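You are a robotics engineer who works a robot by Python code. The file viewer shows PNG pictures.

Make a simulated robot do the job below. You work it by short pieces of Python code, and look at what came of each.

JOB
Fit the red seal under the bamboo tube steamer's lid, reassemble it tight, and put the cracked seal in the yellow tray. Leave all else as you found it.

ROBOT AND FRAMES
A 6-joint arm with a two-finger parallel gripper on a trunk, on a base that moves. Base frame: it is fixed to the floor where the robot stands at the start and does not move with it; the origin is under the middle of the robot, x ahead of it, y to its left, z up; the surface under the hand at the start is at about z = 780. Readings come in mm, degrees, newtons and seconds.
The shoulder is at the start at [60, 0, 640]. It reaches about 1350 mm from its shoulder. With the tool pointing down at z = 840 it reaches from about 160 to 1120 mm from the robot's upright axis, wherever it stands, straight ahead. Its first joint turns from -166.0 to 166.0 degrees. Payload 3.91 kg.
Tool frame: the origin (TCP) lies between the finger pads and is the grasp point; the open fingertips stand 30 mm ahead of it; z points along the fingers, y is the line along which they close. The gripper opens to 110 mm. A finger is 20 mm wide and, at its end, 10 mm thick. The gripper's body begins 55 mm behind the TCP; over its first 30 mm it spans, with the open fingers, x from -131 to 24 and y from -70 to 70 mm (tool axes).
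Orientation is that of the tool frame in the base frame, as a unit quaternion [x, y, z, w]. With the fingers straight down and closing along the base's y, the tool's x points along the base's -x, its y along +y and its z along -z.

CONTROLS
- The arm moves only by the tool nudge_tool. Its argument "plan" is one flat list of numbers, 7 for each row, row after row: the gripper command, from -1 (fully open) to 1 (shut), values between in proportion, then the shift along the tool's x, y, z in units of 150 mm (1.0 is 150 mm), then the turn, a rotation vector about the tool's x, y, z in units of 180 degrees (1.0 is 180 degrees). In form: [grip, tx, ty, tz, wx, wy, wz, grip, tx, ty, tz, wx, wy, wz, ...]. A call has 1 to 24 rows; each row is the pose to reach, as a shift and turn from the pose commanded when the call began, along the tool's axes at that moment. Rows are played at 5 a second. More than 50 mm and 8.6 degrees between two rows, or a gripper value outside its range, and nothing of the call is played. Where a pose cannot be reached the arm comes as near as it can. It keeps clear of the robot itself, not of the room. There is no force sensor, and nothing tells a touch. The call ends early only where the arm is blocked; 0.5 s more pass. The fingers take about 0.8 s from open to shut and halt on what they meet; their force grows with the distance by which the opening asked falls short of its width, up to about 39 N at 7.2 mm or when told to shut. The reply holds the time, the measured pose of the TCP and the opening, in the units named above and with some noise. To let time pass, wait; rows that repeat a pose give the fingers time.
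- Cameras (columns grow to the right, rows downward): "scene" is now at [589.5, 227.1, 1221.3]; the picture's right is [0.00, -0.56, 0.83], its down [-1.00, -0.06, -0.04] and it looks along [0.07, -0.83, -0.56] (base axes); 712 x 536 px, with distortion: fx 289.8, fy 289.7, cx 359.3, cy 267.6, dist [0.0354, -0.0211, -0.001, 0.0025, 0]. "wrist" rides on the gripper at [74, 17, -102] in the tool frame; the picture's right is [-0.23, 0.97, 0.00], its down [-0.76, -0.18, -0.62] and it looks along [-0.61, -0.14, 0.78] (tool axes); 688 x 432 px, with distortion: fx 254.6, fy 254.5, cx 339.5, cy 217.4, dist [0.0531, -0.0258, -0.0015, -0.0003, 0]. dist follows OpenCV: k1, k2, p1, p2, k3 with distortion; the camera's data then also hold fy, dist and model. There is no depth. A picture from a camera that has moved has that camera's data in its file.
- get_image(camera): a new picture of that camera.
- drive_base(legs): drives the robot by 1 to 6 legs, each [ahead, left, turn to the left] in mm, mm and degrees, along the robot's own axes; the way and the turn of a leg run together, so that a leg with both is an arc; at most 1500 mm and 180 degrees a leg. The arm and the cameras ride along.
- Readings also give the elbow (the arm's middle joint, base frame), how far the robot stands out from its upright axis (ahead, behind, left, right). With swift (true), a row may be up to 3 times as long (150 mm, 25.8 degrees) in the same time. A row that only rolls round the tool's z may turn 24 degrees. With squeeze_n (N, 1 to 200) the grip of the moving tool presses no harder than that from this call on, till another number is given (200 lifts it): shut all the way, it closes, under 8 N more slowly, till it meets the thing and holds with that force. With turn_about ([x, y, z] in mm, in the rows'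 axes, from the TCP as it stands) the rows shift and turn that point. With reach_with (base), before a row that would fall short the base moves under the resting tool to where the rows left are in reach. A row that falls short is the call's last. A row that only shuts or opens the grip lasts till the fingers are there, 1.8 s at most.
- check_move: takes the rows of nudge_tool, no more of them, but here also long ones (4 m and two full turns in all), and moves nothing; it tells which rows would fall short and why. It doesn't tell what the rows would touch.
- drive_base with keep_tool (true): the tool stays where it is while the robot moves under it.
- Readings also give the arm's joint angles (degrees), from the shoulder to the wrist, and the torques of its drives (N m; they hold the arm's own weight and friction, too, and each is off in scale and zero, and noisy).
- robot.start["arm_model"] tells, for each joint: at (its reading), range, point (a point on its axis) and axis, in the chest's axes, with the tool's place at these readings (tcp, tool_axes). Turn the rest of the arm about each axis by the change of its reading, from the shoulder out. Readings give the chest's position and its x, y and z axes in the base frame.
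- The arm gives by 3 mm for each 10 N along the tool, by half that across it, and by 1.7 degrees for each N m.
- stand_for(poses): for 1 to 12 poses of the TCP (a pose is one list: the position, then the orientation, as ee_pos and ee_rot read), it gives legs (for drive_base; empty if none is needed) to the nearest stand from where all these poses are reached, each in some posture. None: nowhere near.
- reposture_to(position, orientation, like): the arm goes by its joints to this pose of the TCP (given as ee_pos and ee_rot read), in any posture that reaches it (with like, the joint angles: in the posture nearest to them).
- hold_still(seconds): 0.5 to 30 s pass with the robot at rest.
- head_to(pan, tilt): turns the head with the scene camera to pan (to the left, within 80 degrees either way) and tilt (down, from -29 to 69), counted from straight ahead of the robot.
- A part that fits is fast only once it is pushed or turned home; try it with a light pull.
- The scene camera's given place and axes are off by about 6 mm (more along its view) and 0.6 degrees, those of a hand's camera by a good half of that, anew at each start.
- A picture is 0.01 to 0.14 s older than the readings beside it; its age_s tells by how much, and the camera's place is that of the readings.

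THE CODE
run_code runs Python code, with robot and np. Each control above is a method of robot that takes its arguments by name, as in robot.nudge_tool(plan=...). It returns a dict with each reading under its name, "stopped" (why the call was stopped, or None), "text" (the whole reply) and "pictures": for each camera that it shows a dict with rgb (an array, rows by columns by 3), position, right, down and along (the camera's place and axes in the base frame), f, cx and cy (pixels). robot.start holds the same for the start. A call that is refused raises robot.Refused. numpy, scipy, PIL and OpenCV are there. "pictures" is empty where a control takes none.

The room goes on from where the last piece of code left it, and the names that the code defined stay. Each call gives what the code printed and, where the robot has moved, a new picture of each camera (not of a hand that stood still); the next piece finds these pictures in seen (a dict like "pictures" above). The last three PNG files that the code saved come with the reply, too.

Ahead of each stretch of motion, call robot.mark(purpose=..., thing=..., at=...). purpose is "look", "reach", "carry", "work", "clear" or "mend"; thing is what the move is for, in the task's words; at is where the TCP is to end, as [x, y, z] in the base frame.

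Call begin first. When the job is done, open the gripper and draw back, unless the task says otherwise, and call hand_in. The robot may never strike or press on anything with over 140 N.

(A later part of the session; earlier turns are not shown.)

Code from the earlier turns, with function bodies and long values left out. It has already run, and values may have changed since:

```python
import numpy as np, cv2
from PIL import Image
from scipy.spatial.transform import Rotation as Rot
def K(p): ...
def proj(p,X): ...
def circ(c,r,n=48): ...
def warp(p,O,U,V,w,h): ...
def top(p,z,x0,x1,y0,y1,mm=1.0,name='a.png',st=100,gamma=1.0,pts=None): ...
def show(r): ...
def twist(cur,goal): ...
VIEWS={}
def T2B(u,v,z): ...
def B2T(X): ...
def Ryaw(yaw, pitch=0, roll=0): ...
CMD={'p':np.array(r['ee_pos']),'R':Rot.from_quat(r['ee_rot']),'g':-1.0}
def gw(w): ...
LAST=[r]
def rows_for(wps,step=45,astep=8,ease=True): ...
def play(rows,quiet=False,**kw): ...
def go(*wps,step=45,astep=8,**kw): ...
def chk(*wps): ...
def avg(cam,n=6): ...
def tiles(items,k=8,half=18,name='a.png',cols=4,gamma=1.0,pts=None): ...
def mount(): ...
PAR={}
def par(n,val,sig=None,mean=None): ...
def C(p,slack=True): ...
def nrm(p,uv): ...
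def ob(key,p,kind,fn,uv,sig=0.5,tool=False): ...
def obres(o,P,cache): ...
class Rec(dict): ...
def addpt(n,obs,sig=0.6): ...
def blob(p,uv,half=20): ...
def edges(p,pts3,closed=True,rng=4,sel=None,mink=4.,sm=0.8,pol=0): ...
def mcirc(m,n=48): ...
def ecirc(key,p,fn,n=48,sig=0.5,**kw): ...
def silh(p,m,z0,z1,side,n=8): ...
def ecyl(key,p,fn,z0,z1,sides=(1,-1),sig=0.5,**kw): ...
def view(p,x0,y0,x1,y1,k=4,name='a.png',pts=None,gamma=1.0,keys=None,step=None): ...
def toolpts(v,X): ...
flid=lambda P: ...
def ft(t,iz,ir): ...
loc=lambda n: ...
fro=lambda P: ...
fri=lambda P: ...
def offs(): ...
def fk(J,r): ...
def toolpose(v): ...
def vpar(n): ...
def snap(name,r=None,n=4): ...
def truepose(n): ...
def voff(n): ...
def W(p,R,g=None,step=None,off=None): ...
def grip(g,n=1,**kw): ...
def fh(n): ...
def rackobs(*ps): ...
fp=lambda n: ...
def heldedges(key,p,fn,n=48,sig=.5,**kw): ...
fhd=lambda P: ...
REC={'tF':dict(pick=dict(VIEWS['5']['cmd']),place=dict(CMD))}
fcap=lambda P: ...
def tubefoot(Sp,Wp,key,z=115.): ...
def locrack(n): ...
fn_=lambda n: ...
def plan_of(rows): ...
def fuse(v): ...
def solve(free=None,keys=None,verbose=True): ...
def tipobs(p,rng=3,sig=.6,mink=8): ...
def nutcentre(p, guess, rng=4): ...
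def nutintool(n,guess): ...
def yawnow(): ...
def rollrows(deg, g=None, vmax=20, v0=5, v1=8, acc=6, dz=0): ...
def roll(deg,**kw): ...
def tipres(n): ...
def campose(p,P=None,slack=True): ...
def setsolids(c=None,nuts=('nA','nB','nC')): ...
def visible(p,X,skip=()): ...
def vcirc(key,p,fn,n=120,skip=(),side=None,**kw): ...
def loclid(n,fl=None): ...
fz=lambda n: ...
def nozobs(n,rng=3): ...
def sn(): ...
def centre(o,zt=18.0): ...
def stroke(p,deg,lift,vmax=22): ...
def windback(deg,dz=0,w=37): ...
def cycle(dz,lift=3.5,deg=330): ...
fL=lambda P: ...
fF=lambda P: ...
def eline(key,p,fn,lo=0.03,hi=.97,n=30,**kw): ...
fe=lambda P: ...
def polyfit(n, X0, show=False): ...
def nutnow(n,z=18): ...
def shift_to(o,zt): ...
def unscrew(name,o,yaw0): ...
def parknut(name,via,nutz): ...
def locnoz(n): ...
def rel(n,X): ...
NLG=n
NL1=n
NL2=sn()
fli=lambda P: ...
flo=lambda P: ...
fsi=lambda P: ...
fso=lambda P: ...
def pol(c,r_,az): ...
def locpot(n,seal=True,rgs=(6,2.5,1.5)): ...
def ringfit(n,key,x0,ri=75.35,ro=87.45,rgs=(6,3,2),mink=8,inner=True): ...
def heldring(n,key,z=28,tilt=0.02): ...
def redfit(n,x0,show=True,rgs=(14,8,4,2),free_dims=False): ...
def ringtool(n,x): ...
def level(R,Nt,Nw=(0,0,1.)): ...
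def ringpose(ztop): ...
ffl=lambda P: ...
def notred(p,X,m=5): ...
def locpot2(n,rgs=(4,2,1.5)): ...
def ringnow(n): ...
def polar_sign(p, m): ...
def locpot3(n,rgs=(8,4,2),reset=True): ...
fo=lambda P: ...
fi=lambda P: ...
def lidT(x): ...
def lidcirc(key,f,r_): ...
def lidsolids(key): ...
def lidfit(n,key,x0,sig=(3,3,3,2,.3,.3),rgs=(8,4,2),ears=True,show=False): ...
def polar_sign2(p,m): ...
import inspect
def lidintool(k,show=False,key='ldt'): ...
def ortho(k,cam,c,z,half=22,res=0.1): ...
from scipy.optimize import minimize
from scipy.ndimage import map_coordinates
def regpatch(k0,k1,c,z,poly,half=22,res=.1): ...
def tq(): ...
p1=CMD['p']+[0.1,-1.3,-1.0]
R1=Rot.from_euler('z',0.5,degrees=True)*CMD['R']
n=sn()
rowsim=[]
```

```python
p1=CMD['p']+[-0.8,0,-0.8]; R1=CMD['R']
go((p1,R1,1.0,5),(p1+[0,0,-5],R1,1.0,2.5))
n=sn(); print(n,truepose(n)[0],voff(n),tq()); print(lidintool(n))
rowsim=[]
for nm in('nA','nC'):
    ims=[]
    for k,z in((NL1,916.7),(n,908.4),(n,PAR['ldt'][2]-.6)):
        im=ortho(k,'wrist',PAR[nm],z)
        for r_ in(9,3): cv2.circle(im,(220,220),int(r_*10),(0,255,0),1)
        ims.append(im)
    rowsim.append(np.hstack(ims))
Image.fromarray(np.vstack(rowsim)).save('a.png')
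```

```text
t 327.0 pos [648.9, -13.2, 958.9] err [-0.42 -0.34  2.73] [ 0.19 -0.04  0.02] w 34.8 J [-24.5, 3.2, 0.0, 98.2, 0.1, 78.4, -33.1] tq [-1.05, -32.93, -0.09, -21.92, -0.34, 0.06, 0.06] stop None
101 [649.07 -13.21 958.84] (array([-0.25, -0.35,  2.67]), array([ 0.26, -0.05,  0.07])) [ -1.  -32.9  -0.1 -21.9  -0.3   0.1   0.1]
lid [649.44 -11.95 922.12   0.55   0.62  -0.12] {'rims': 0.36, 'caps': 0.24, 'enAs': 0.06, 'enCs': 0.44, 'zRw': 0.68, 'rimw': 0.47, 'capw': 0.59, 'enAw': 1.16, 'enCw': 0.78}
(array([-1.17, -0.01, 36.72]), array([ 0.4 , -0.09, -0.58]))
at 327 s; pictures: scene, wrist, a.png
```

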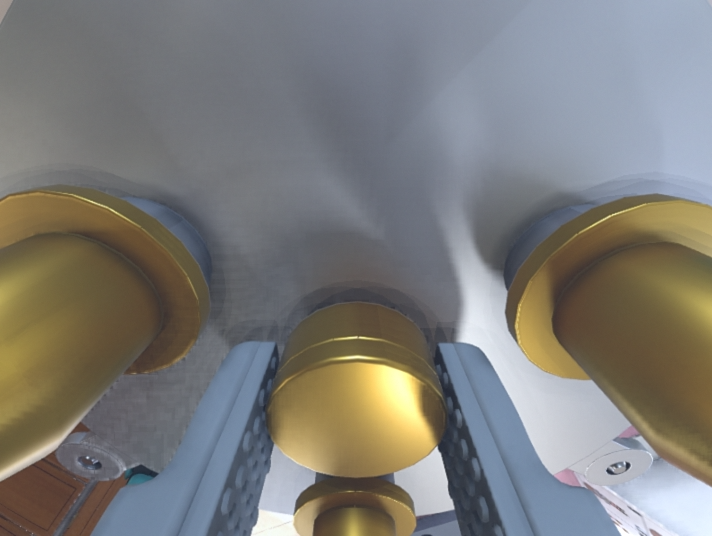

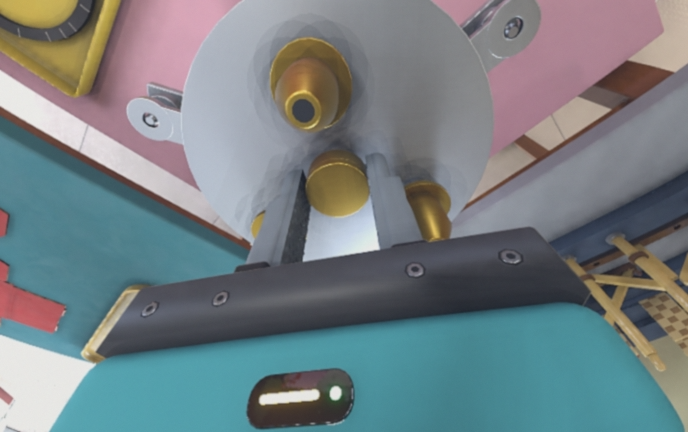

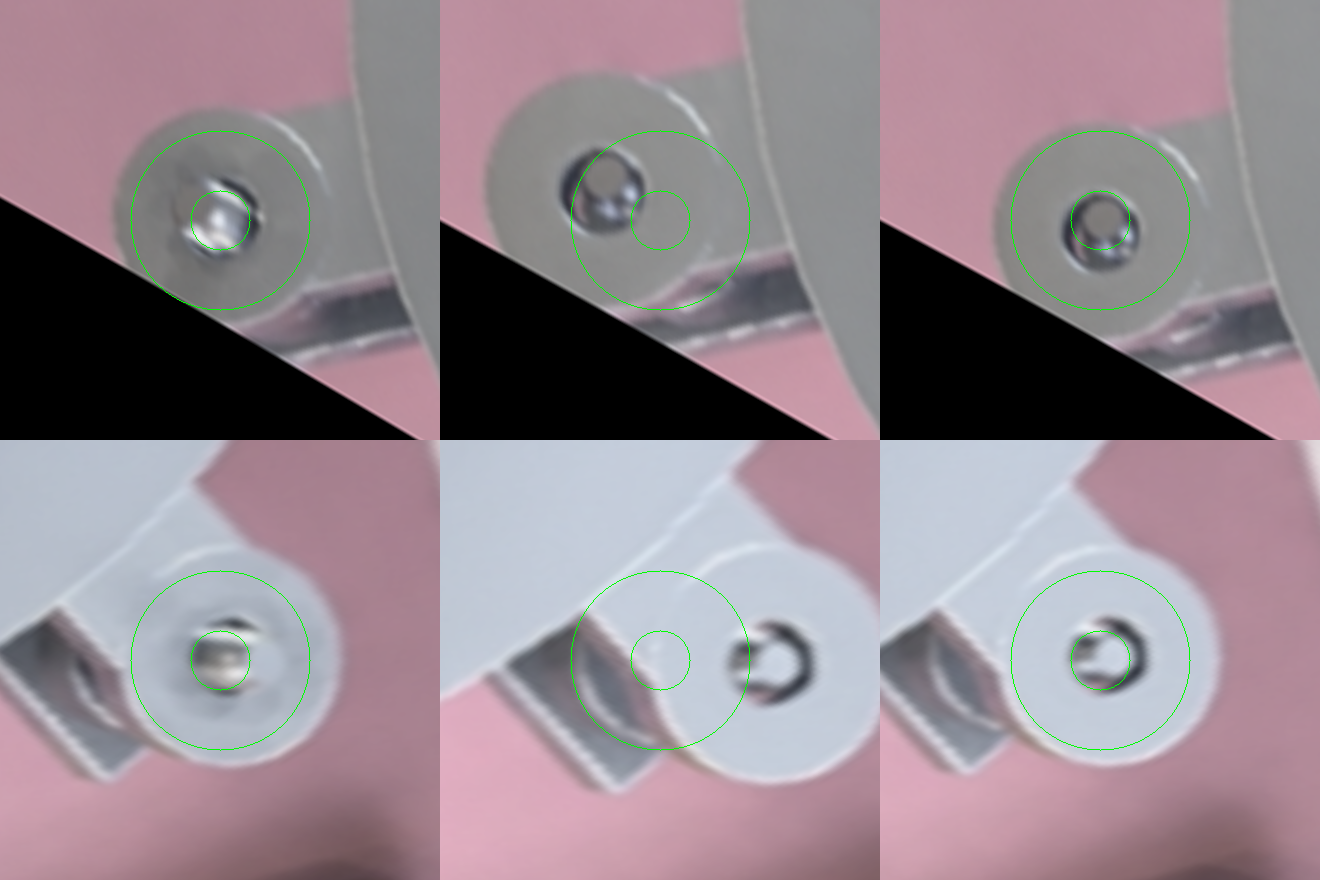

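```python
p1=CMD['p']+[0,0.4,-3]; R1=Rot.from_euler('z',-0.35,degrees=True)*CMD['R']
go((p1,R1,1.0,3),(p1+[0,0,-9],R1,1.0,3))
n=sn(); print(n,truepose(n)[0],voff(n),tq()); print(lidintool(n))
rowsim=[]
for nm in('nA','nC'):
    ims=[]
    for k,z in((NLG,912.5),(n,912.5),(n,923)):
        im=ortho(k,'wrist',PAR[nm],z)
        for r_ in(9,3): cv2.circle(im,(220,220),int(r_*10),(0,255,0),1)
        ims.append(im)
    rowsim.append(np.hstack(ims))
Image.fromarray(np.vstack(rowsim)).save('a.png')
```

```text
t 328.5 pos [649.4, -12.9, 949.8] err [ 0.08 -0.44  5.63] [ 0.1  -0.11 -0.04] w 34.8 J [-24.5, 3.4, 0.0, 99.0, 0.1, 77.3, -32.5] tq [-0.04, -30.41, -0.19, -19.96, -0.41, -0.23, 0.07] stop None
102 [649.54 -13.1  949.33] (array([ 0.22, -0.64,  5.16]), array([ 0.14, -0.07, -0.07])) [ -0.  -30.4  -0.2 -20.   -0.4  -0.2   0.1]
lid [649.98 -11.99 912.56   0.02   0.39  -0.09] {'rims': 0.37, 'caps': 0.36, 'enAs': 0.14, 'enCs': 0.91, 'zRw': 0.47, 'rimw': 0.42, 'capw': 0.4, 'enAw': 0.93, 'enCw': 1.05}
(array([-1.11, -0.09, 36.77]), array([ 0.28, -0.04, -0.62]))
at 329 s; pictures: scene, wrist, a.png
```

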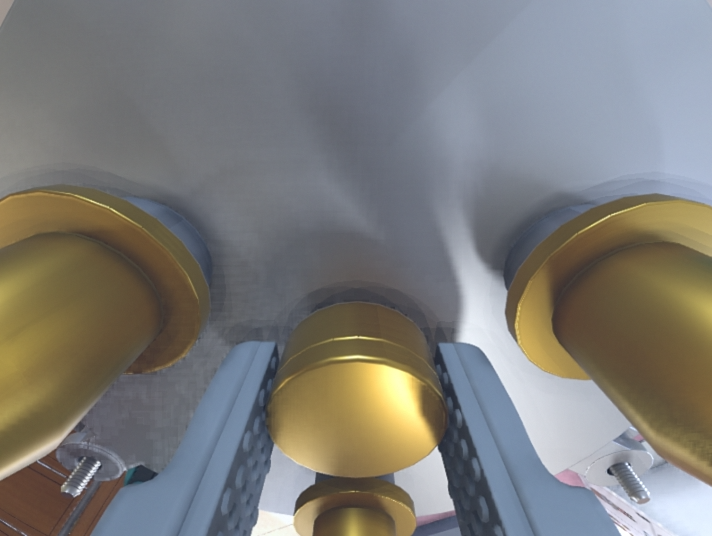

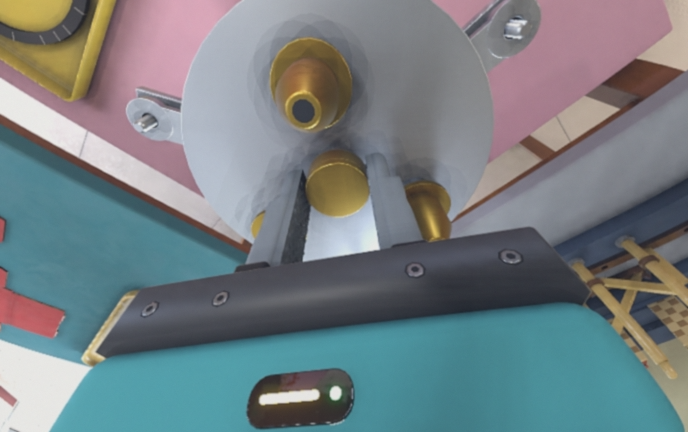

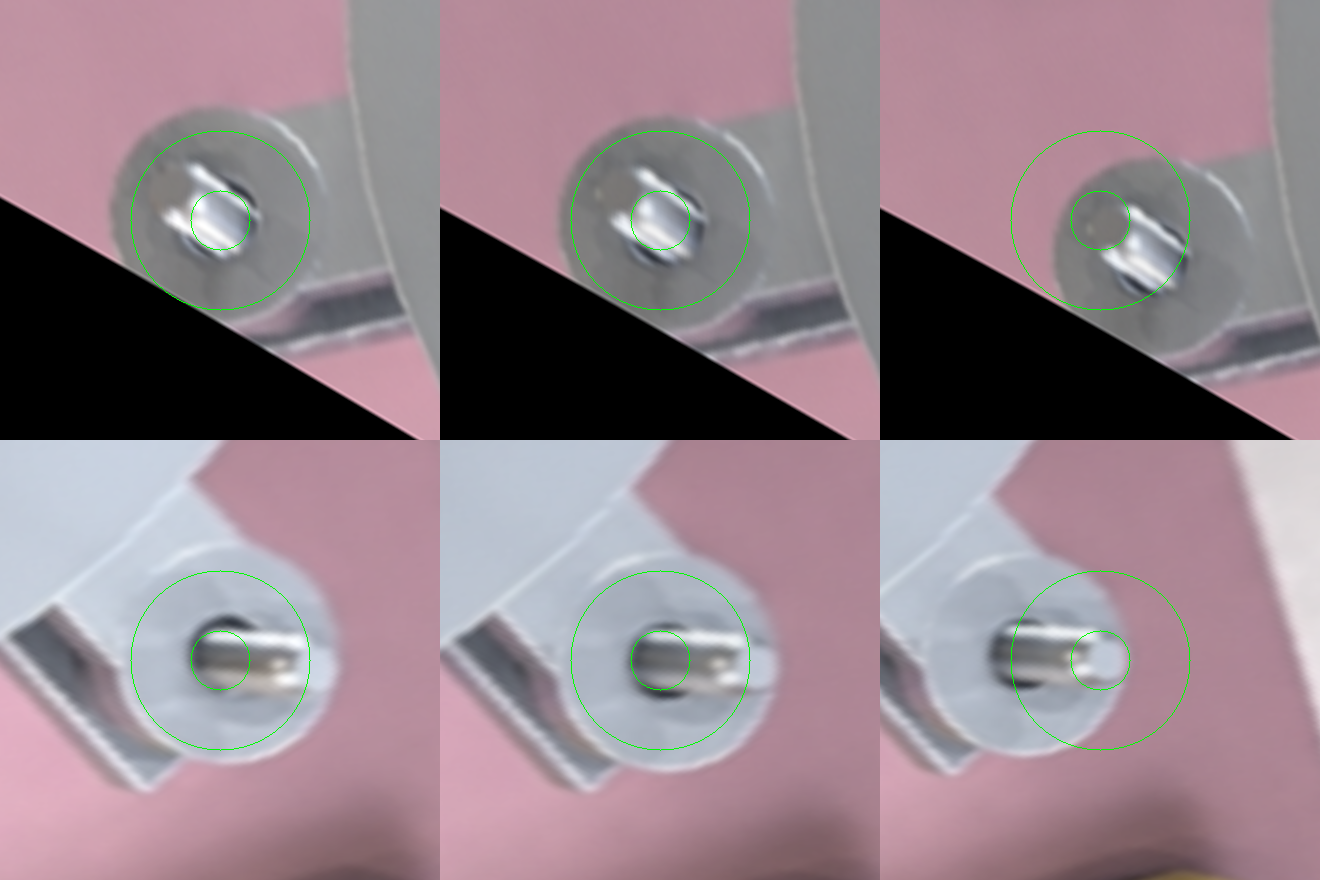

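```python
robot.mark(purpose='clear',thing='lid',at=[649.3,-12.6,1005])
p0=CMD['p'].copy(); R0=CMD['R']
play([(p0+[0,0,2],R0,gw(43))])
robot.mark(purpose='reach',thing='lid nut',at=[468.6,-223.3,733])
tp=REC['nA']['table']['p']; R40=Ryaw(40)
go((np.r_[p0[:2],1004],R0,gw(43),35),([565,-120,1008],Ryaw(56),gw(42)),([473,-218,930],R40,gw(42)),([tp[0],tp[1],820],R40,gw(42)),([tp[0],tp[1],760],R40,gw(42),35),([tp[0],tp[1],734],R40,gw(42),14))
setsolids(nuts=())
n=sn(); print(n,truepose(n)[0],voff(n),tq()); print(polyfit(n,[468.6,-223.3,714.5],show=True))
```

```text
t 329.4 pos [647.6, -13.8, 950.3] err [-1.72 -1.34  4.13] [ 0.03 -0.02 -0.04] w 42.9 J [-24.5, 3.3, 0.0, 98.9, 0.0, 77.5, -32.5] tq [-1.16, -29.16, -0.26, -19.64, -0.15, -0.24, 0.05] stop None
t 334.0 pos [467.8, -224.5, 733.3] err [-0.69 -1.17 -0.7 ] [-0.03 -0.25 -0.01] w 42.9 J [-17.7, -15.6, 0.0, 141.4, -0.2, 54.0, -6.0] tq [-0.96, -7.65, -0.36, -16.6, -0.25, -0.34, 0.07] stop None
103 [ 468.61 -223.94  734.48] (array([ 0.11, -0.61,  0.48]), array([-0.02, -0.24, -0.02])) [ -1.   -7.6  -0.4 -16.6  -0.2  -0.3   0.1]
(array([-0.56,  0.61, 20.51]), array([ 468.73, -223.12,  713.97]), np.float64(10.217556179328502), np.float64(0.2819524700581153))
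at 334 s; pictures: scene, wrist, a.png
```

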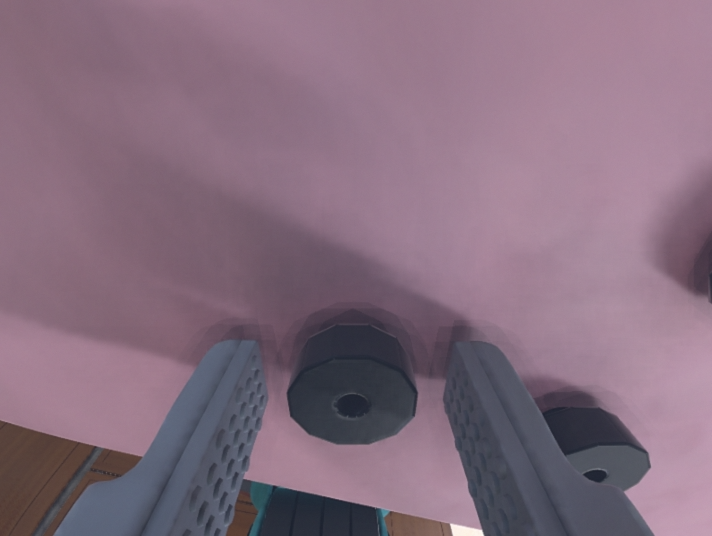

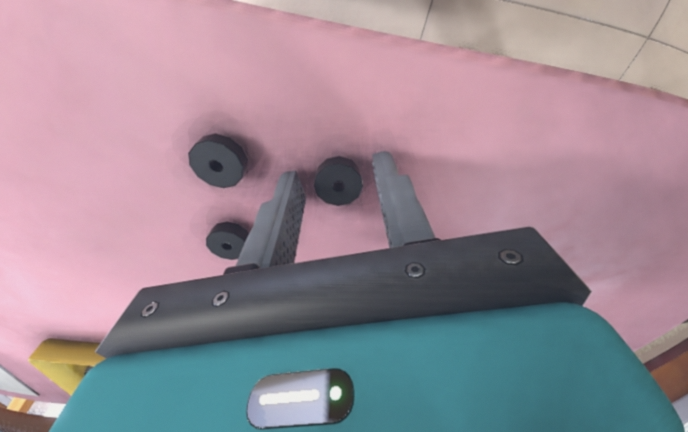

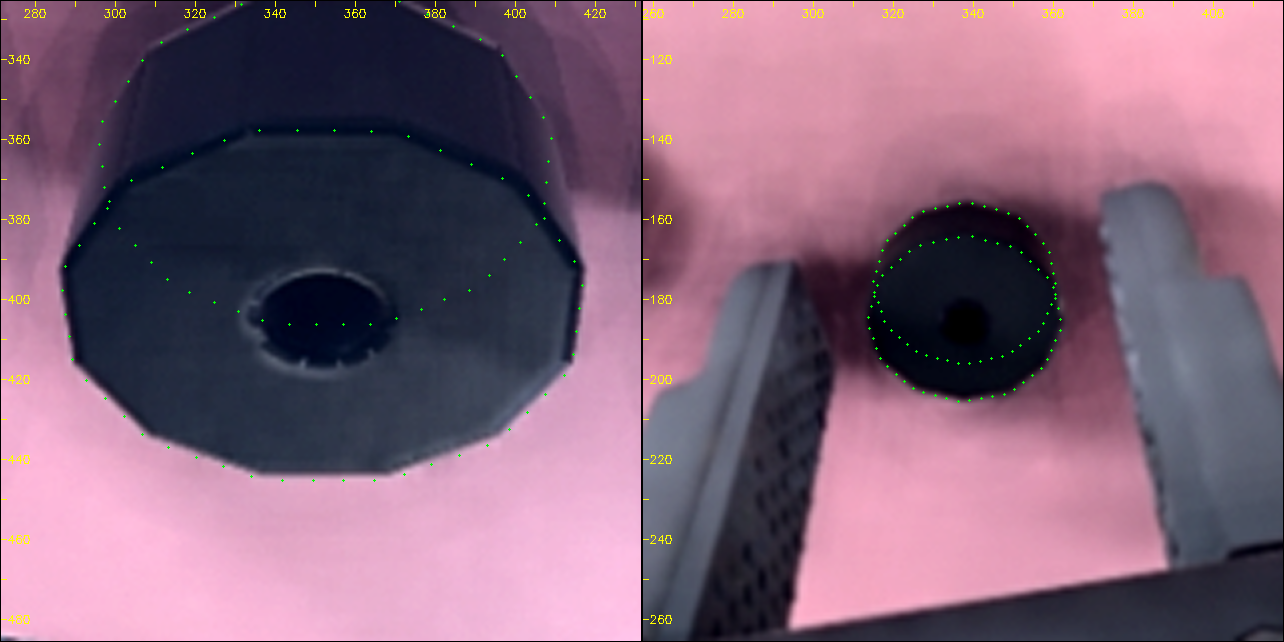

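```python
p=centre([-0.56,0.61,20.5],18.2)
play([(p,R40,gw(34)),(p,R40,1.0),(p,R40,1.0)])
n=sn(); print(n,truepose(n)[0],voff(n),tq()); print(nutnow(n))
```

```text
t 335.0 pos [468.3, -222.1, 733.1] err [-0.23  0.4   1.4 ] [-0.18 -0.19 -0.12] w 26.3 J [-17.9, -15.5, 0.0, 141.4, -0.2, 53.9, -5.8] tq [-0.86, -7.39, -0.23, -15.27, -0.26, -0.33, 0.08] stop None
104 [ 468.78 -222.34  733.82] (array([0.25, 0.16, 2.12]), array([-0.09, -0.24, -0.08])) [ -0.9  -7.4  -0.2 -15.3  -0.3  -0.3   0.1]
(array([-0.7 , -0.04, 19.93]), array([ 469.43, -221.96,  713.89]), np.float64(10.056345493824413), np.float64(0.17239748304981103))
at 335 s; pictures: scene, wrist
```

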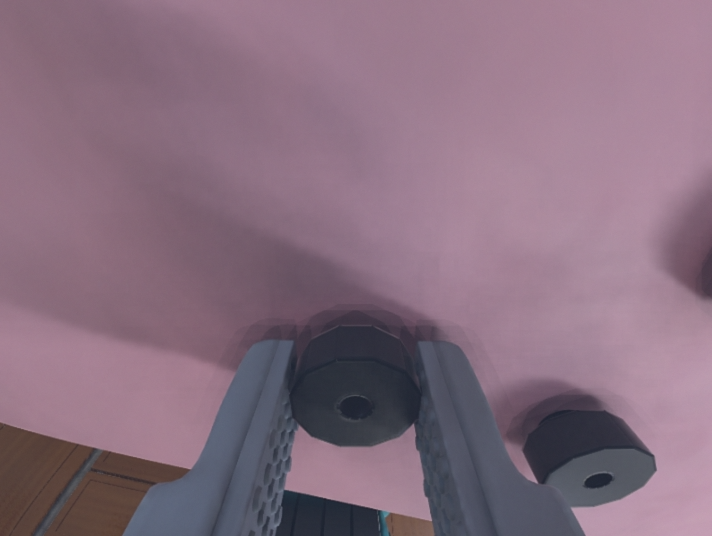

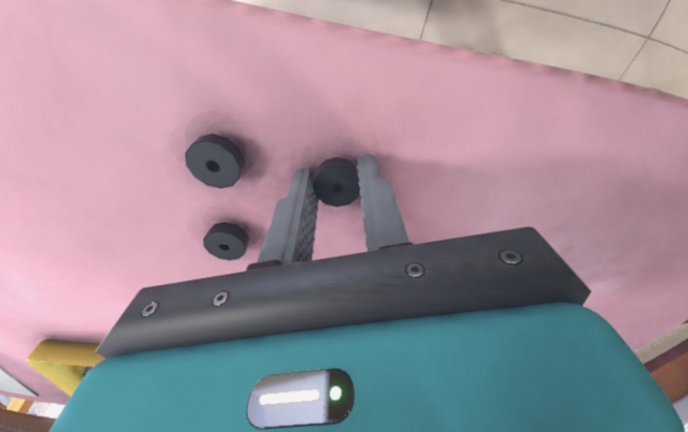

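```python
NUTO=np.array([-0.7,-0.04,19.93])
def overstud(nm,yaw,zbot,o,off=(0,-0.6,2.3)):
    R=Ryaw(yaw); return np.r_[PAR[nm][:2],zbot+15.2]-R.apply(o)-np.array(off),R
pH,RH=overstud('nA',207.7,937,NUTO)
robot.mark(purpose='carry',thing='lid nut',at=[547.9,-34.1,953])
p0=CMD['p']
wps=[(p0+[0,0,25],R40,1.0,25),(p0+[2,6,150],Ryaw(52),1.0),([492,-165,975],Ryaw(110),1.0),([535,-68,992],Ryaw(175),1.0),(pH,RH,1.0)]
chk(*wps)
go(*wps)
n=sn(); print(n,truepose(n)[0],voff(n),tq()); print(nutnow(n,20))
```

```text
26 every row is in reach
t 340.4 pos [543.8, -44.3, 982.7] err [-0.91 -0.34  2.08] [0.32 0.16 0.01] w 26.3 J [-29.5, -6.3, 0.0, 105.7, 0.1, 80.3, -151.1] tq [-1.18, -20.06, -0.35, -19.14, -0.04, -0.1, 0.01] stop None
t 341.2 pos [546.1, -33.0, 973.3] err [-2.75  0.15  3.47] [-0.03  0.11  0.18] w 26.3 J [-30.0, -5.2, 0.0, 105.7, 0.0, 79.4, -161.7] tq [-0.74, -19.98, -0.19, -19.6, -0.26, -0.19, 0.08] stop None
105 [546.65 -32.53 972.67] (array([-2.19,  0.62,  2.84]), array([-0.03,  0.16,  0.12])) [ -0.7 -20.   -0.2 -19.6  -0.3  -0.2   0.1]
(array([-0.77,  0.14, 20.07]), array([545.98, -33.02, 952.61]), np.float64(27.860036097974735), np.float64(0.24680312878664756))
at 341 s; pictures: scene, wrist
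```

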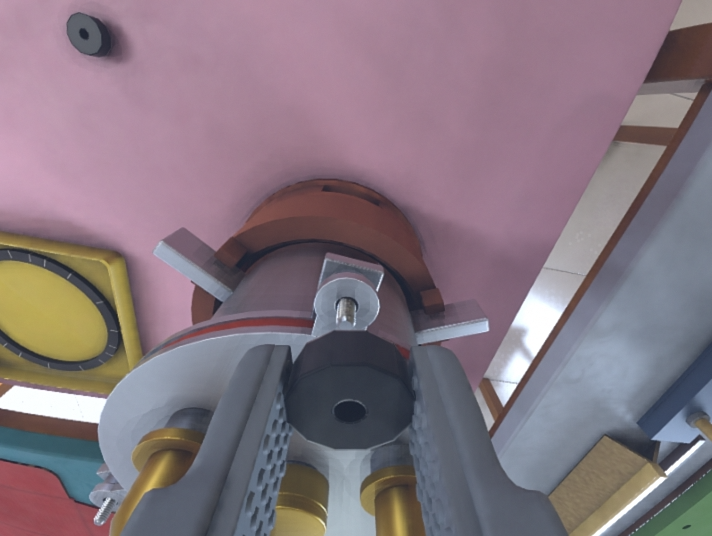

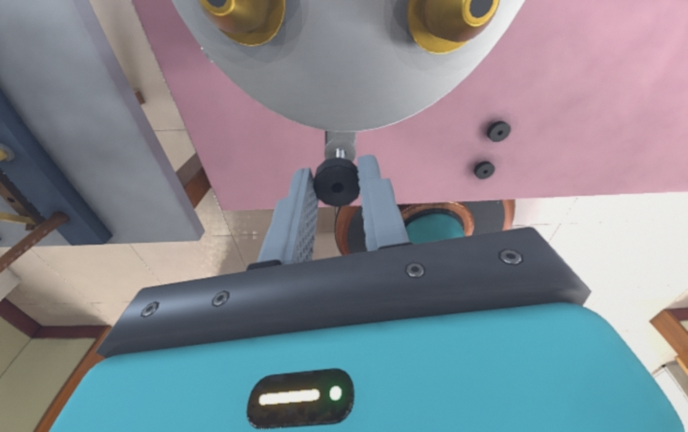

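```python
def studshow(n,nm,half=45,k=7):
    c=PAR[nm][:2]; pts=np.vstack([mcirc([*c,912.5,10.6],36),mcirc([*c,923,3],12),mcirc([*c,912.5,3.7],12)])
    tiles([(VIEWS[n][cam],proj(C(VIEWS[n][cam]),np.r_[c,917]),proj(C(VIEWS[n][cam]),pts)) for cam in('scene','wrist')],k=k,half=half,cols=2)
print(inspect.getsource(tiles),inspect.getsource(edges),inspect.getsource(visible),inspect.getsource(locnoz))
studshow(n,'nA')
```

```text
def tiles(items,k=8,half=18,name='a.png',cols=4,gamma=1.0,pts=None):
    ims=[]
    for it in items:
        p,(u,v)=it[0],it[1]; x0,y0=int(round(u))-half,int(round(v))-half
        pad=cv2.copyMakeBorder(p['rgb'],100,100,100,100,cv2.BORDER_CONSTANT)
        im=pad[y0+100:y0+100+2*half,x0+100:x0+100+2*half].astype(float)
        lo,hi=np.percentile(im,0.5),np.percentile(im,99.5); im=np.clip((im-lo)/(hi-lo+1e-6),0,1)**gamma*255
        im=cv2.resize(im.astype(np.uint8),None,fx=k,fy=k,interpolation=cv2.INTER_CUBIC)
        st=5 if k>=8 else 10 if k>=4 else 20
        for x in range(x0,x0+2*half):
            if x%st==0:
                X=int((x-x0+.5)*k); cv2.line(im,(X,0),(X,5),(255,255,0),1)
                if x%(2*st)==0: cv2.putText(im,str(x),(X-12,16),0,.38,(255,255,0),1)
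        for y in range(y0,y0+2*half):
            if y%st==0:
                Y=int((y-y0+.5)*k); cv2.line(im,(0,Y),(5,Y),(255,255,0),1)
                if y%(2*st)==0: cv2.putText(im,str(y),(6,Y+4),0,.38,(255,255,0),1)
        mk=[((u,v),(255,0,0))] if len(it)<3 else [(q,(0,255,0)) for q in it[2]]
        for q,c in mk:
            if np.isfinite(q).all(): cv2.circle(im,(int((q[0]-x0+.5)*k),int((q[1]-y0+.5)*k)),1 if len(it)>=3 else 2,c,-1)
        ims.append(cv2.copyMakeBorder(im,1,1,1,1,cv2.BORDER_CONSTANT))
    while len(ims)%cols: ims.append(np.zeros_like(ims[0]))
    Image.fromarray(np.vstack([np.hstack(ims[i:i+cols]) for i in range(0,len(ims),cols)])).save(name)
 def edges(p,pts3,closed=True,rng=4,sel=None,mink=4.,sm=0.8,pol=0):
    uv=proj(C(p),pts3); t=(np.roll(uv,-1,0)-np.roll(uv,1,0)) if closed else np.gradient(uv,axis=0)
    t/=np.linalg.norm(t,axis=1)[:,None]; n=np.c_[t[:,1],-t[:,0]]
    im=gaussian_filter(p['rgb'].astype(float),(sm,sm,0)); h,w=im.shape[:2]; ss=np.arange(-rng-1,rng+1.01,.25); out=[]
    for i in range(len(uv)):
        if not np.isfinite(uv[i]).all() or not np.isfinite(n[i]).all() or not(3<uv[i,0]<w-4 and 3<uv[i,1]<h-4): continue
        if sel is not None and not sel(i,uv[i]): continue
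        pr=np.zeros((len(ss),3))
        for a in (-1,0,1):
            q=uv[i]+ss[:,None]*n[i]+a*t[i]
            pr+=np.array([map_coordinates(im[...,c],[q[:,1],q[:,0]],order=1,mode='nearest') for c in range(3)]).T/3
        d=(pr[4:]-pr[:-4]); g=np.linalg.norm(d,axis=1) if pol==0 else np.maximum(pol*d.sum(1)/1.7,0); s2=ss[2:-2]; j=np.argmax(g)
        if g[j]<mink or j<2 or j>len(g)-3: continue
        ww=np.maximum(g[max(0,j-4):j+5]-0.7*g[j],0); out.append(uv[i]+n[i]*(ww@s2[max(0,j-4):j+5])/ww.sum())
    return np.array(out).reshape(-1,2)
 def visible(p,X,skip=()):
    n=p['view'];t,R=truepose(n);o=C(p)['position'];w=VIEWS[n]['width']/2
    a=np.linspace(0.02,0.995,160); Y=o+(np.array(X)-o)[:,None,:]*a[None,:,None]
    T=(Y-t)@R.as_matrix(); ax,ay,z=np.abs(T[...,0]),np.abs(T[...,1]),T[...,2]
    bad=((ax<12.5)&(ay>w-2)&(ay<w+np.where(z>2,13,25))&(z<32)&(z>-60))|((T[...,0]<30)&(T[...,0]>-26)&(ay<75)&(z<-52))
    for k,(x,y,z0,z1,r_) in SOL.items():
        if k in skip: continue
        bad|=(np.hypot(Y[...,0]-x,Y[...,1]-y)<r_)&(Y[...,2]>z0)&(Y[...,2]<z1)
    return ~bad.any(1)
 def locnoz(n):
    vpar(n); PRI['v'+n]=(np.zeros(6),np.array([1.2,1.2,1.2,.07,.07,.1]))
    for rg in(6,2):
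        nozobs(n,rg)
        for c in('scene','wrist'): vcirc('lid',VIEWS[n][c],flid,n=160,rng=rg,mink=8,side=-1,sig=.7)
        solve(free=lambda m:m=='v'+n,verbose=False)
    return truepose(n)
at 341 s; pictures: a.png
```

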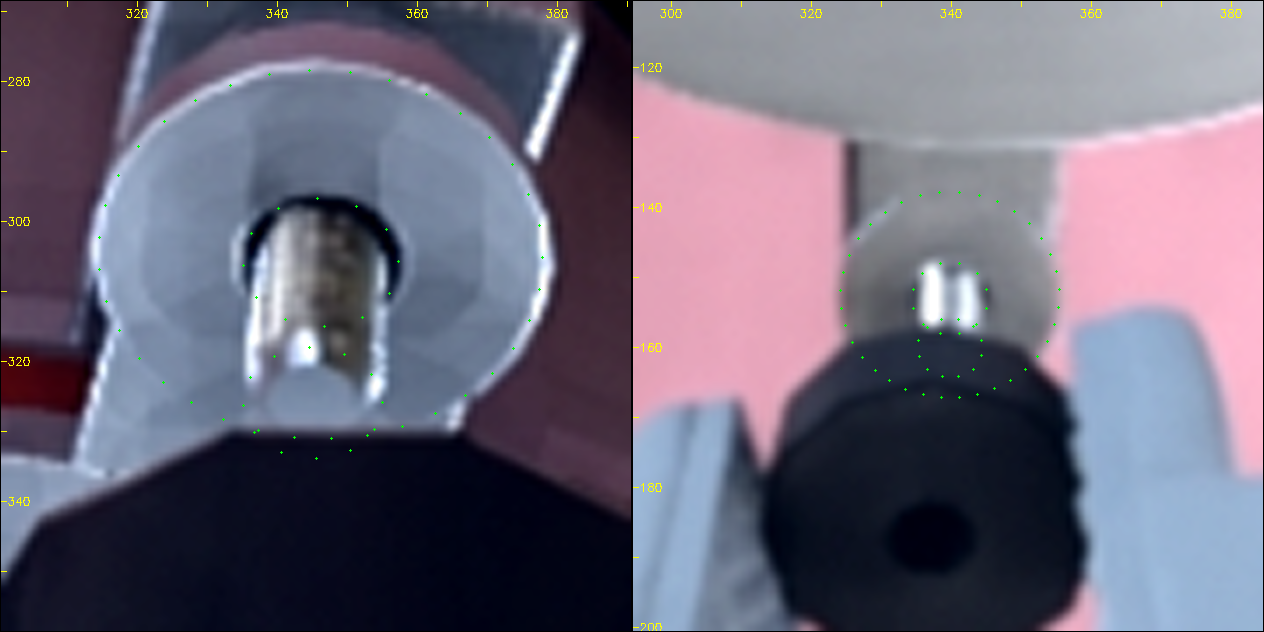

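```python
def nutworld(n,o):
    t,R=truepose(n); return t+R.apply(o)
o,X,ph,_=nutnow(n,20); NUTO=(NUTO+o)/2; X=nutworld(n,NUTO)
d=np.r_[PAR['nA'][:2]-X[:2],925+15.2-X[2]]; print(d)
# part of the present offset is stiction that lets go when the arm moves
p1=CMD['p']+d+0.5*np.r_[voff(n)[0][:2]-[0,-0.3],0]
go((p1+[0,0,5],RH,1.0,8),(p1,RH,1.0,5))
n=sn(); print(n,truepose(n)[0],voff(n),tq()); print(nutworld(n,NUTO)-np.r_[PAR['nA'][:2],923+15.2]); studshow(n,'nA',half=60,k=5)
```

```text
[  2.24  -1.11 -12.48]
t 342.0 pos [549.1, -33.8, 961.7] err [-0.89 -0.    4.35] [-0.05  0.22  0.18] w 26.3 J [-29.8, -4.9, 0.0, 106.7, 0.0, 78.2, -161.9] tq [-1.74, -20.79, -0.24, -19.2, -0.29, -0.19, 0.13] stop None
106 [548.84 -33.97 960.78] (array([-1.15, -0.17,  3.42]), array([-0.04,  0.23,  0.11])) [ -1.7 -20.8  -0.2 -19.2  -0.3  -0.2   0.1]
[-0.08 -0.33  2.58]
at 342 s; pictures: scene, wrist, a.png
```

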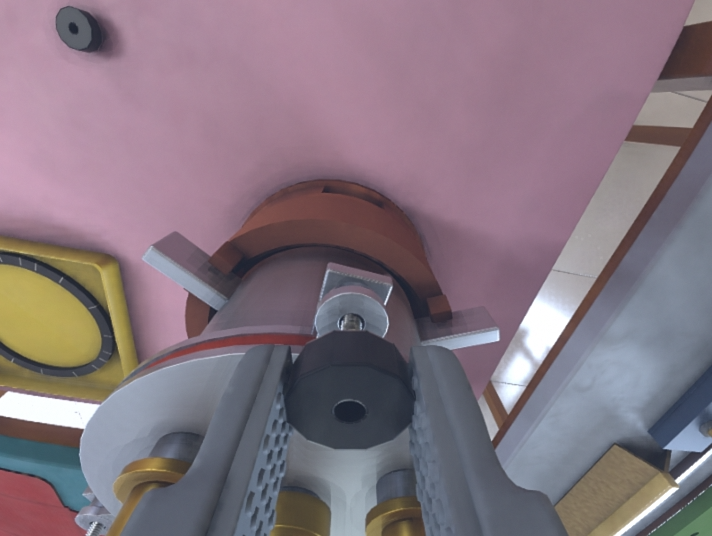

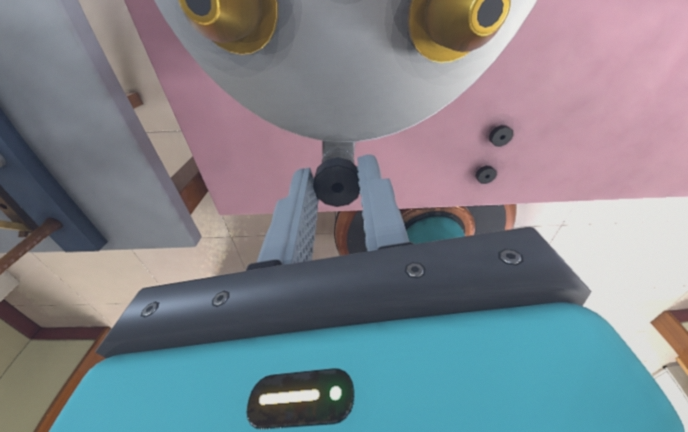

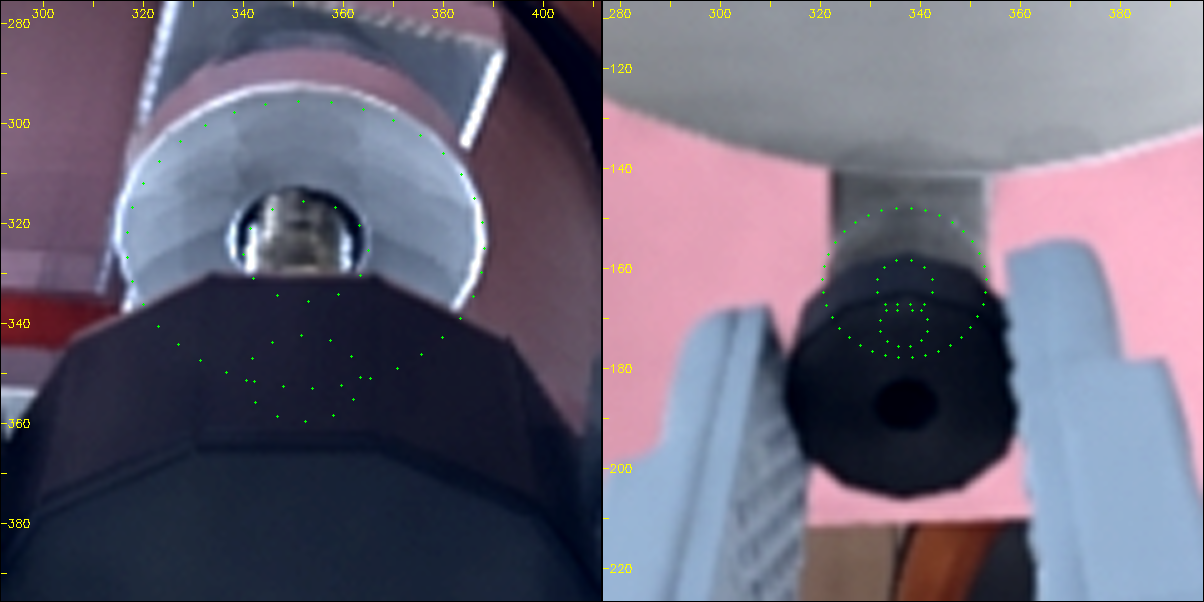

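```python
p1=CMD['p']+[-0.3,0.1,-10]
go((p1,RH,1.0,3))
n=sn(); print(n,truepose(n)[0],voff(n),tq()); print(nutnow(n,20)); studshow(n,'nA',half=80,k=4)
```

```text
t 343.2 pos [547.5, -33.8, 952.0] err [-2.19 -0.1   4.65] [-0.03  0.11  0.18] w 26.3 J [-29.8, -4.8, 0.0, 107.6, 0.0, 77.2, -161.8] tq [-1.62, -18.69, -0.34, -16.99, 0.06, -0.2, 0.1] stop None
107 [548.03 -33.51 951.7 ] (array([-1.66,  0.19,  4.35]), array([-0.04,  0.15,  0.12])) [ -1.6 -18.7  -0.3 -17.    0.1  -0.2   0.1]
(array([-0.74,  0.07, 19.99]), array([547.35, -33.93, 931.71]), np.float64(27.903477164508846), np.float64(0.29223393848917356))
at 343 s; pictures: scene, wrist, a.png
```

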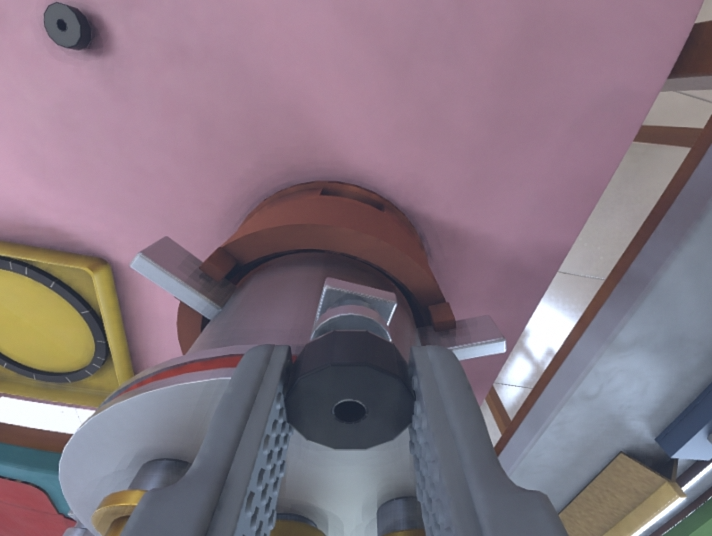

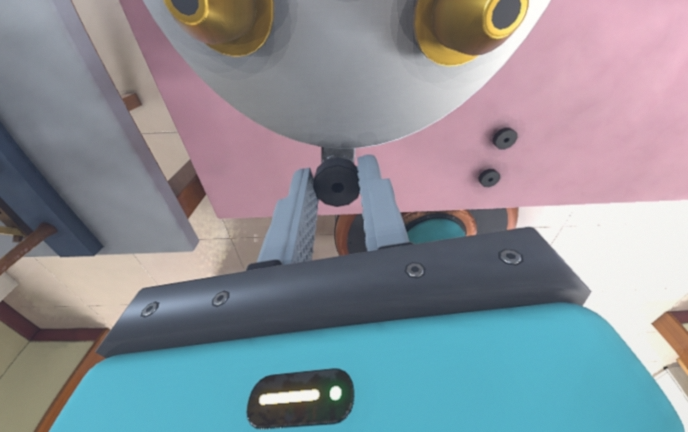

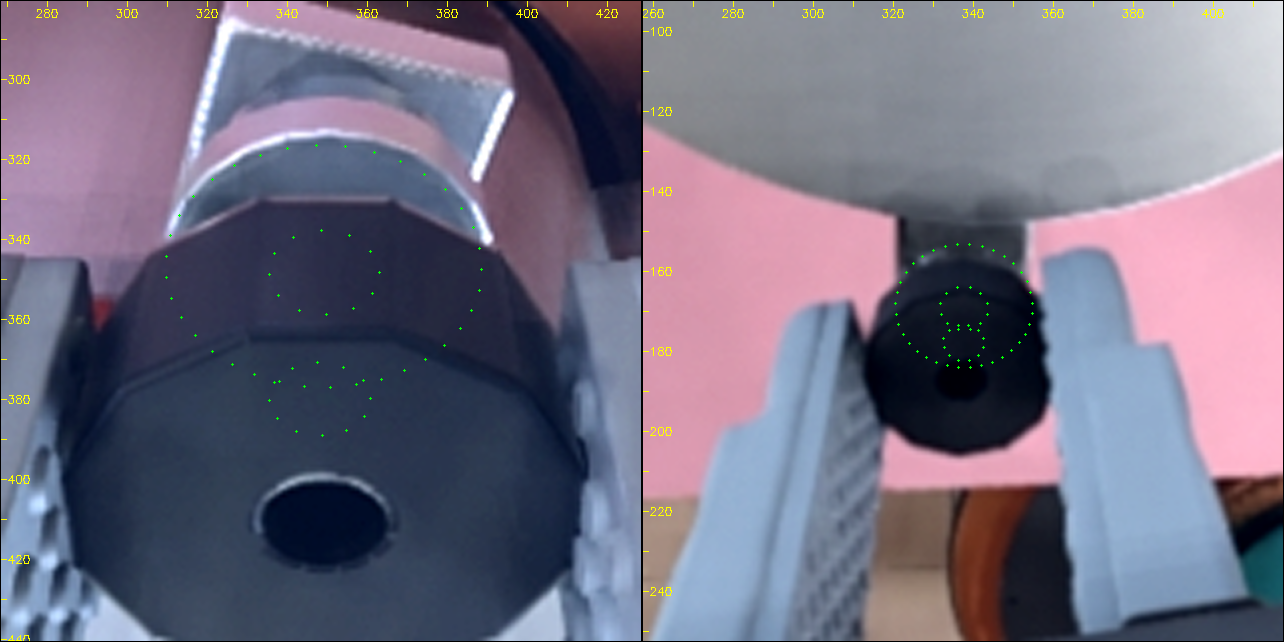

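```python
robot.mark(purpose='work',thing='lid nut',at=[547.9,-34.1,948])
def turn(deg,dz,vmax=22,v1=10):
    p=CMD['p'].copy();R=CMD['R']
    sv=dict(CMD); CMD['p']=p+[0,0,dz]; CMD['R']=R*Rot.from_euler('z',-np.sign(deg)*4,degrees=True)
    rows=[(CMD['p'],CMD['R'],1.0)]+rollrows(deg-np.sign(deg)*4,v0=10,acc=6,vmax=vmax,v1=v1)
    CMD.update(sv); return play(rows)
turn(-330,-0.8)
n=sn(); print(n,yawnow(),truepose(n)[0],voff(n),tq()); print(nutnow(n,20))
```

```text
t 347.3 pos [549.2, -33.1, 950.3] err [-0.49  0.6   3.75] [ 0.17 -0.3   0.3 ] w 26.3 J [-29.8, -4.9, 0.0, 107.8, 0.0, 76.8, 167.9] tq [-0.3, -19.7, -0.11, -16.58, -0.48, 0.36, 0.02] stop None
108 -122.30000000000003 [548.87 -33.52 950.08] (array([-0.81,  0.18,  3.52]), array([ 0.16, -0.09,  0.29])) [ -0.3 -19.7  -0.1 -16.6  -0.5   0.4   0. ]
(array([-0.62,  0.03, 19.92]), array([548.6 , -34.01, 930.16]), np.float64(27.535110202638602), np.float64(0.18511331383533852))
at 347 s; pictures: scene, wrist
```

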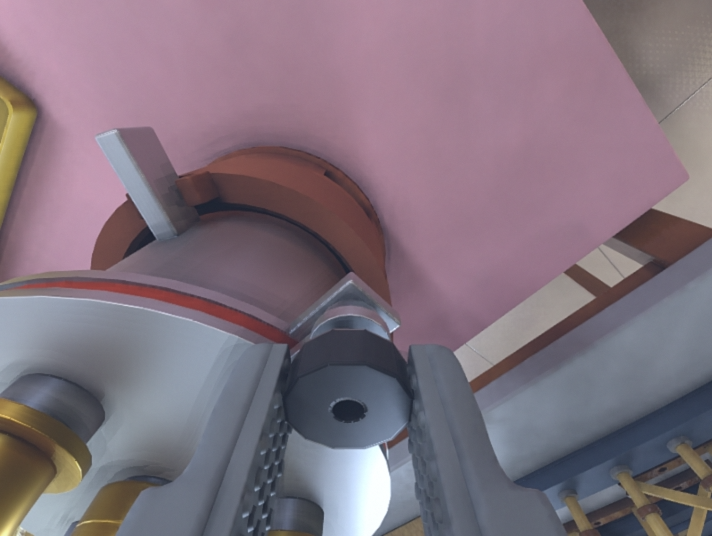

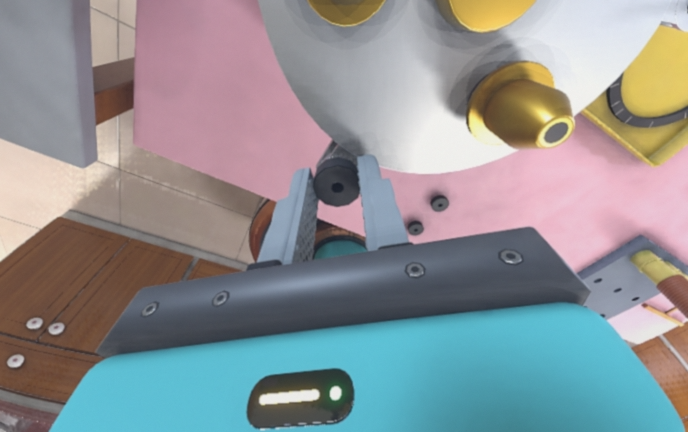

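```python
windback(330,dz=-1.0)
n=sn(); print(n,yawnow(),truepose(n)[0],voff(n),tq()); o,X,ph,rs=nutnow(n,18); print(o,X,ph,rs); studshow(n,'nA',half=80,k=4)
```

```text
t 351.4 pos [548.7, -35.3, 948.2] err [-0.99 -1.6   2.65] [ 0.25 -0.06  0.32] w 37.2 J [-29.7, -5.0, 0.0, 108.1, 0.1, 76.5, -162.2] tq [-1.24, -20.91, -0.29, -18.86, -0.22, -0.13, 0.13] stop None
109 -152.3 [548.09 -35.48 948.47] (array([-1.6 , -1.78,  2.92]), array([0.27, 0.02, 0.3 ])) [ -1.2 -20.9  -0.3 -18.9  -0.2  -0.1   0.1]
[ 0.7  -0.59 18.1 ] [548.41 -34.55 930.38] 28.18686503406758 0.34012289439464277
at 351 s; pictures: scene, wrist, a.png
```

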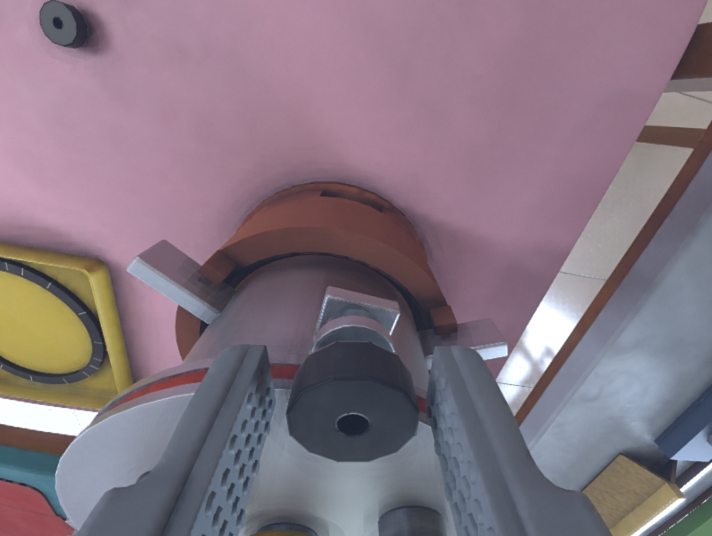

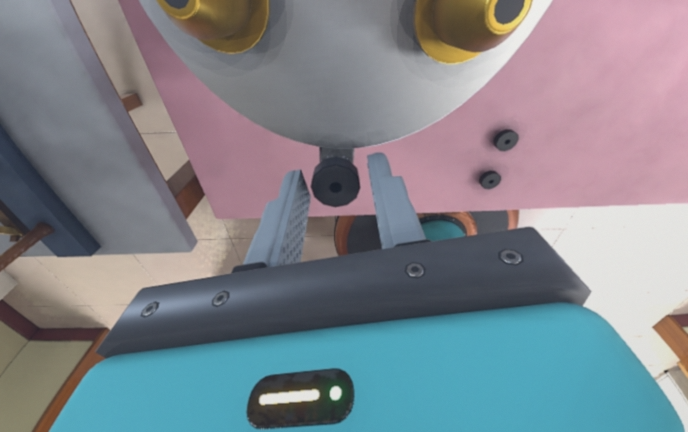

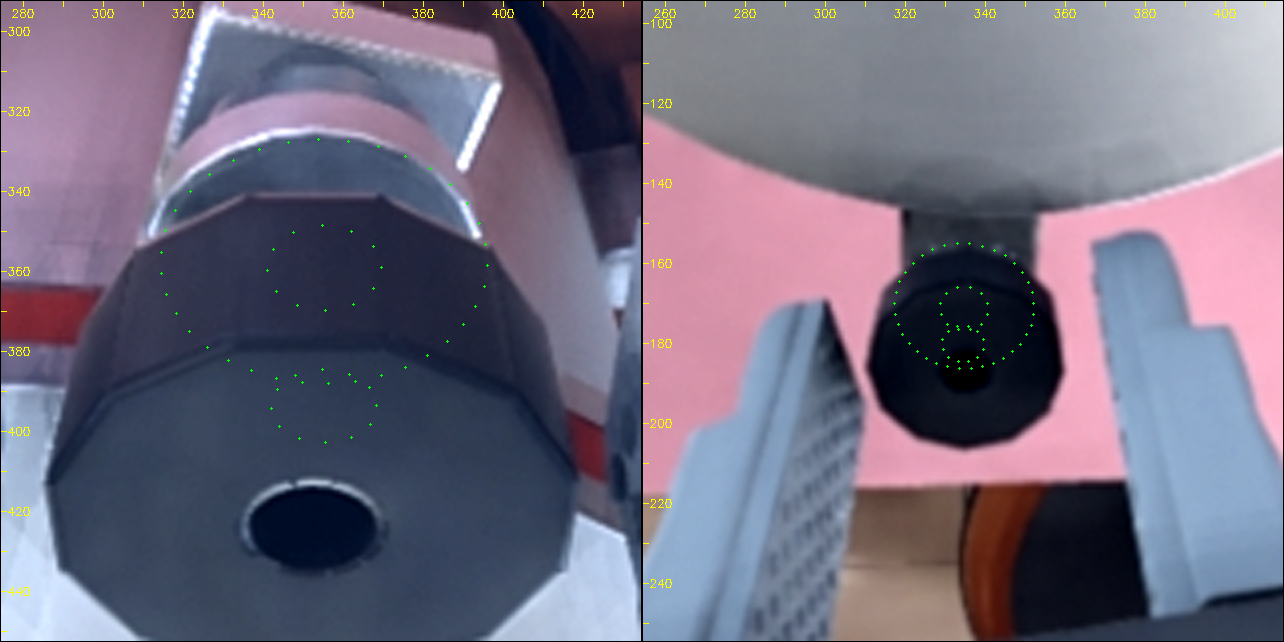

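```python
def report(z=18):
    global n,o,X,ph
    n=sn(); o,X,ph,rs=nutnow(n,z); print(n,'yaw %.1f'%yawnow(),'voff',*voff(n),'tq',tq(),'nut',o,X,'flat %.1f'%ph,'res %.2f'%rs)
stroke(centre(o*[.7,.7,1],o[2]),-330,-1.0); report()
windback(330,dz=0); report()
```

```text
t 356.3 pos [548.9, -33.5, 946.5] err [-1.03 -0.4   1.95] [0.1  0.06 0.1 ] w 26.4 J [-29.7, -4.7, 0.0, 108.0, 0.1, 76.5, 168.0] tq [1.26, -18.85, -0.43, -18.0, -1.13, -0.62, 0.0] stop None
110 yaw -122.3 voff [-1.7  -0.25  2.34] [0.15 0.09 0.15] tq [  1.3 -18.8  -0.4 -18.   -1.1  -0.6   0. ] nut [-0.39 -0.01 17.64] [547.98 -33.62 929.26] flat 27.5 res 0.25
t 360.6 pos [548.2, -34.3, 947.4] err [-1.73 -1.2   2.85] [0.11 0.03 0.18] w 36.8 J [-29.8, -4.9, 0.0, 108.1, 0.1, 76.5, -162.0] tq [-0.74, -20.72, -0.21, -18.9, -0.28, -0.18, 0.06] stop None
111 yaw -152.3 voff [-2.2  -0.89  2.48] [0.15 0.03 0.16] tq [ -0.7 -20.7  -0.2 -18.9  -0.3  -0.2   0.1] nut [ 0.53  0.11 17.71] [548.23 -33.8  929.32] flat 28.3 res 0.31
at 361 s; pictures: scene, wrist
```

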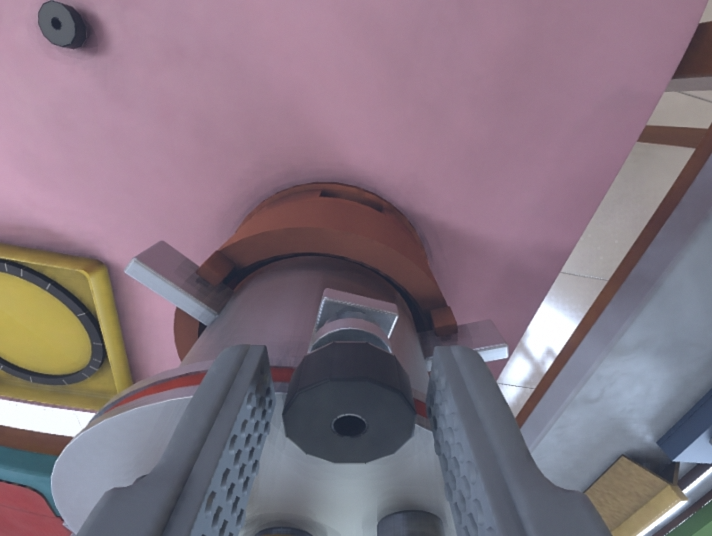

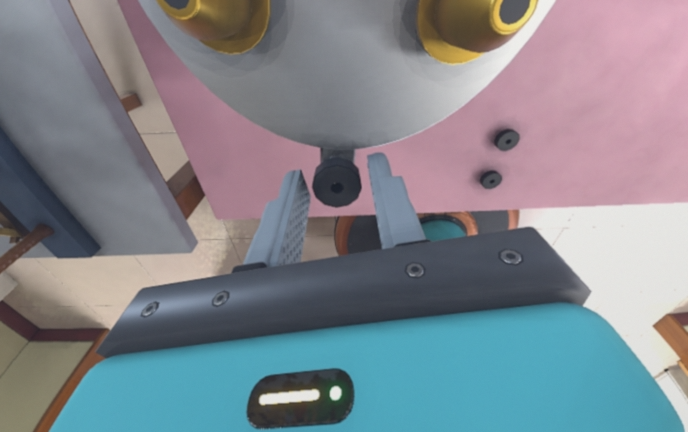

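```python
stroke(centre(o*[.7,.7,1],18),-330,-0.8,vmax=20); report()
```

```text
t 365.8 pos [549.1, -34.4, 945.7] err [-1.19 -1.4   1.66] [ 0.05  0.16 -0.21] w 26.2 J [-29.8, -4.7, 0.0, 108.1, 0.0, 76.6, 168.4] tq [-1.12, -18.9, -0.22, -20.51, -0.4, -1.12, 0.12] stop None
112 yaw -122.3 voff [-2.39 -1.49  2.23] [-0.05  0.17 -0.21] tq [ -1.1 -18.9  -0.2 -20.5  -0.4  -1.1   0.1] nut [ 0.64 -0.03 17.38] [548.16 -33.95 928.89] flat 25.4 res 0.27
at 366 s; pictures: scene, wrist
```

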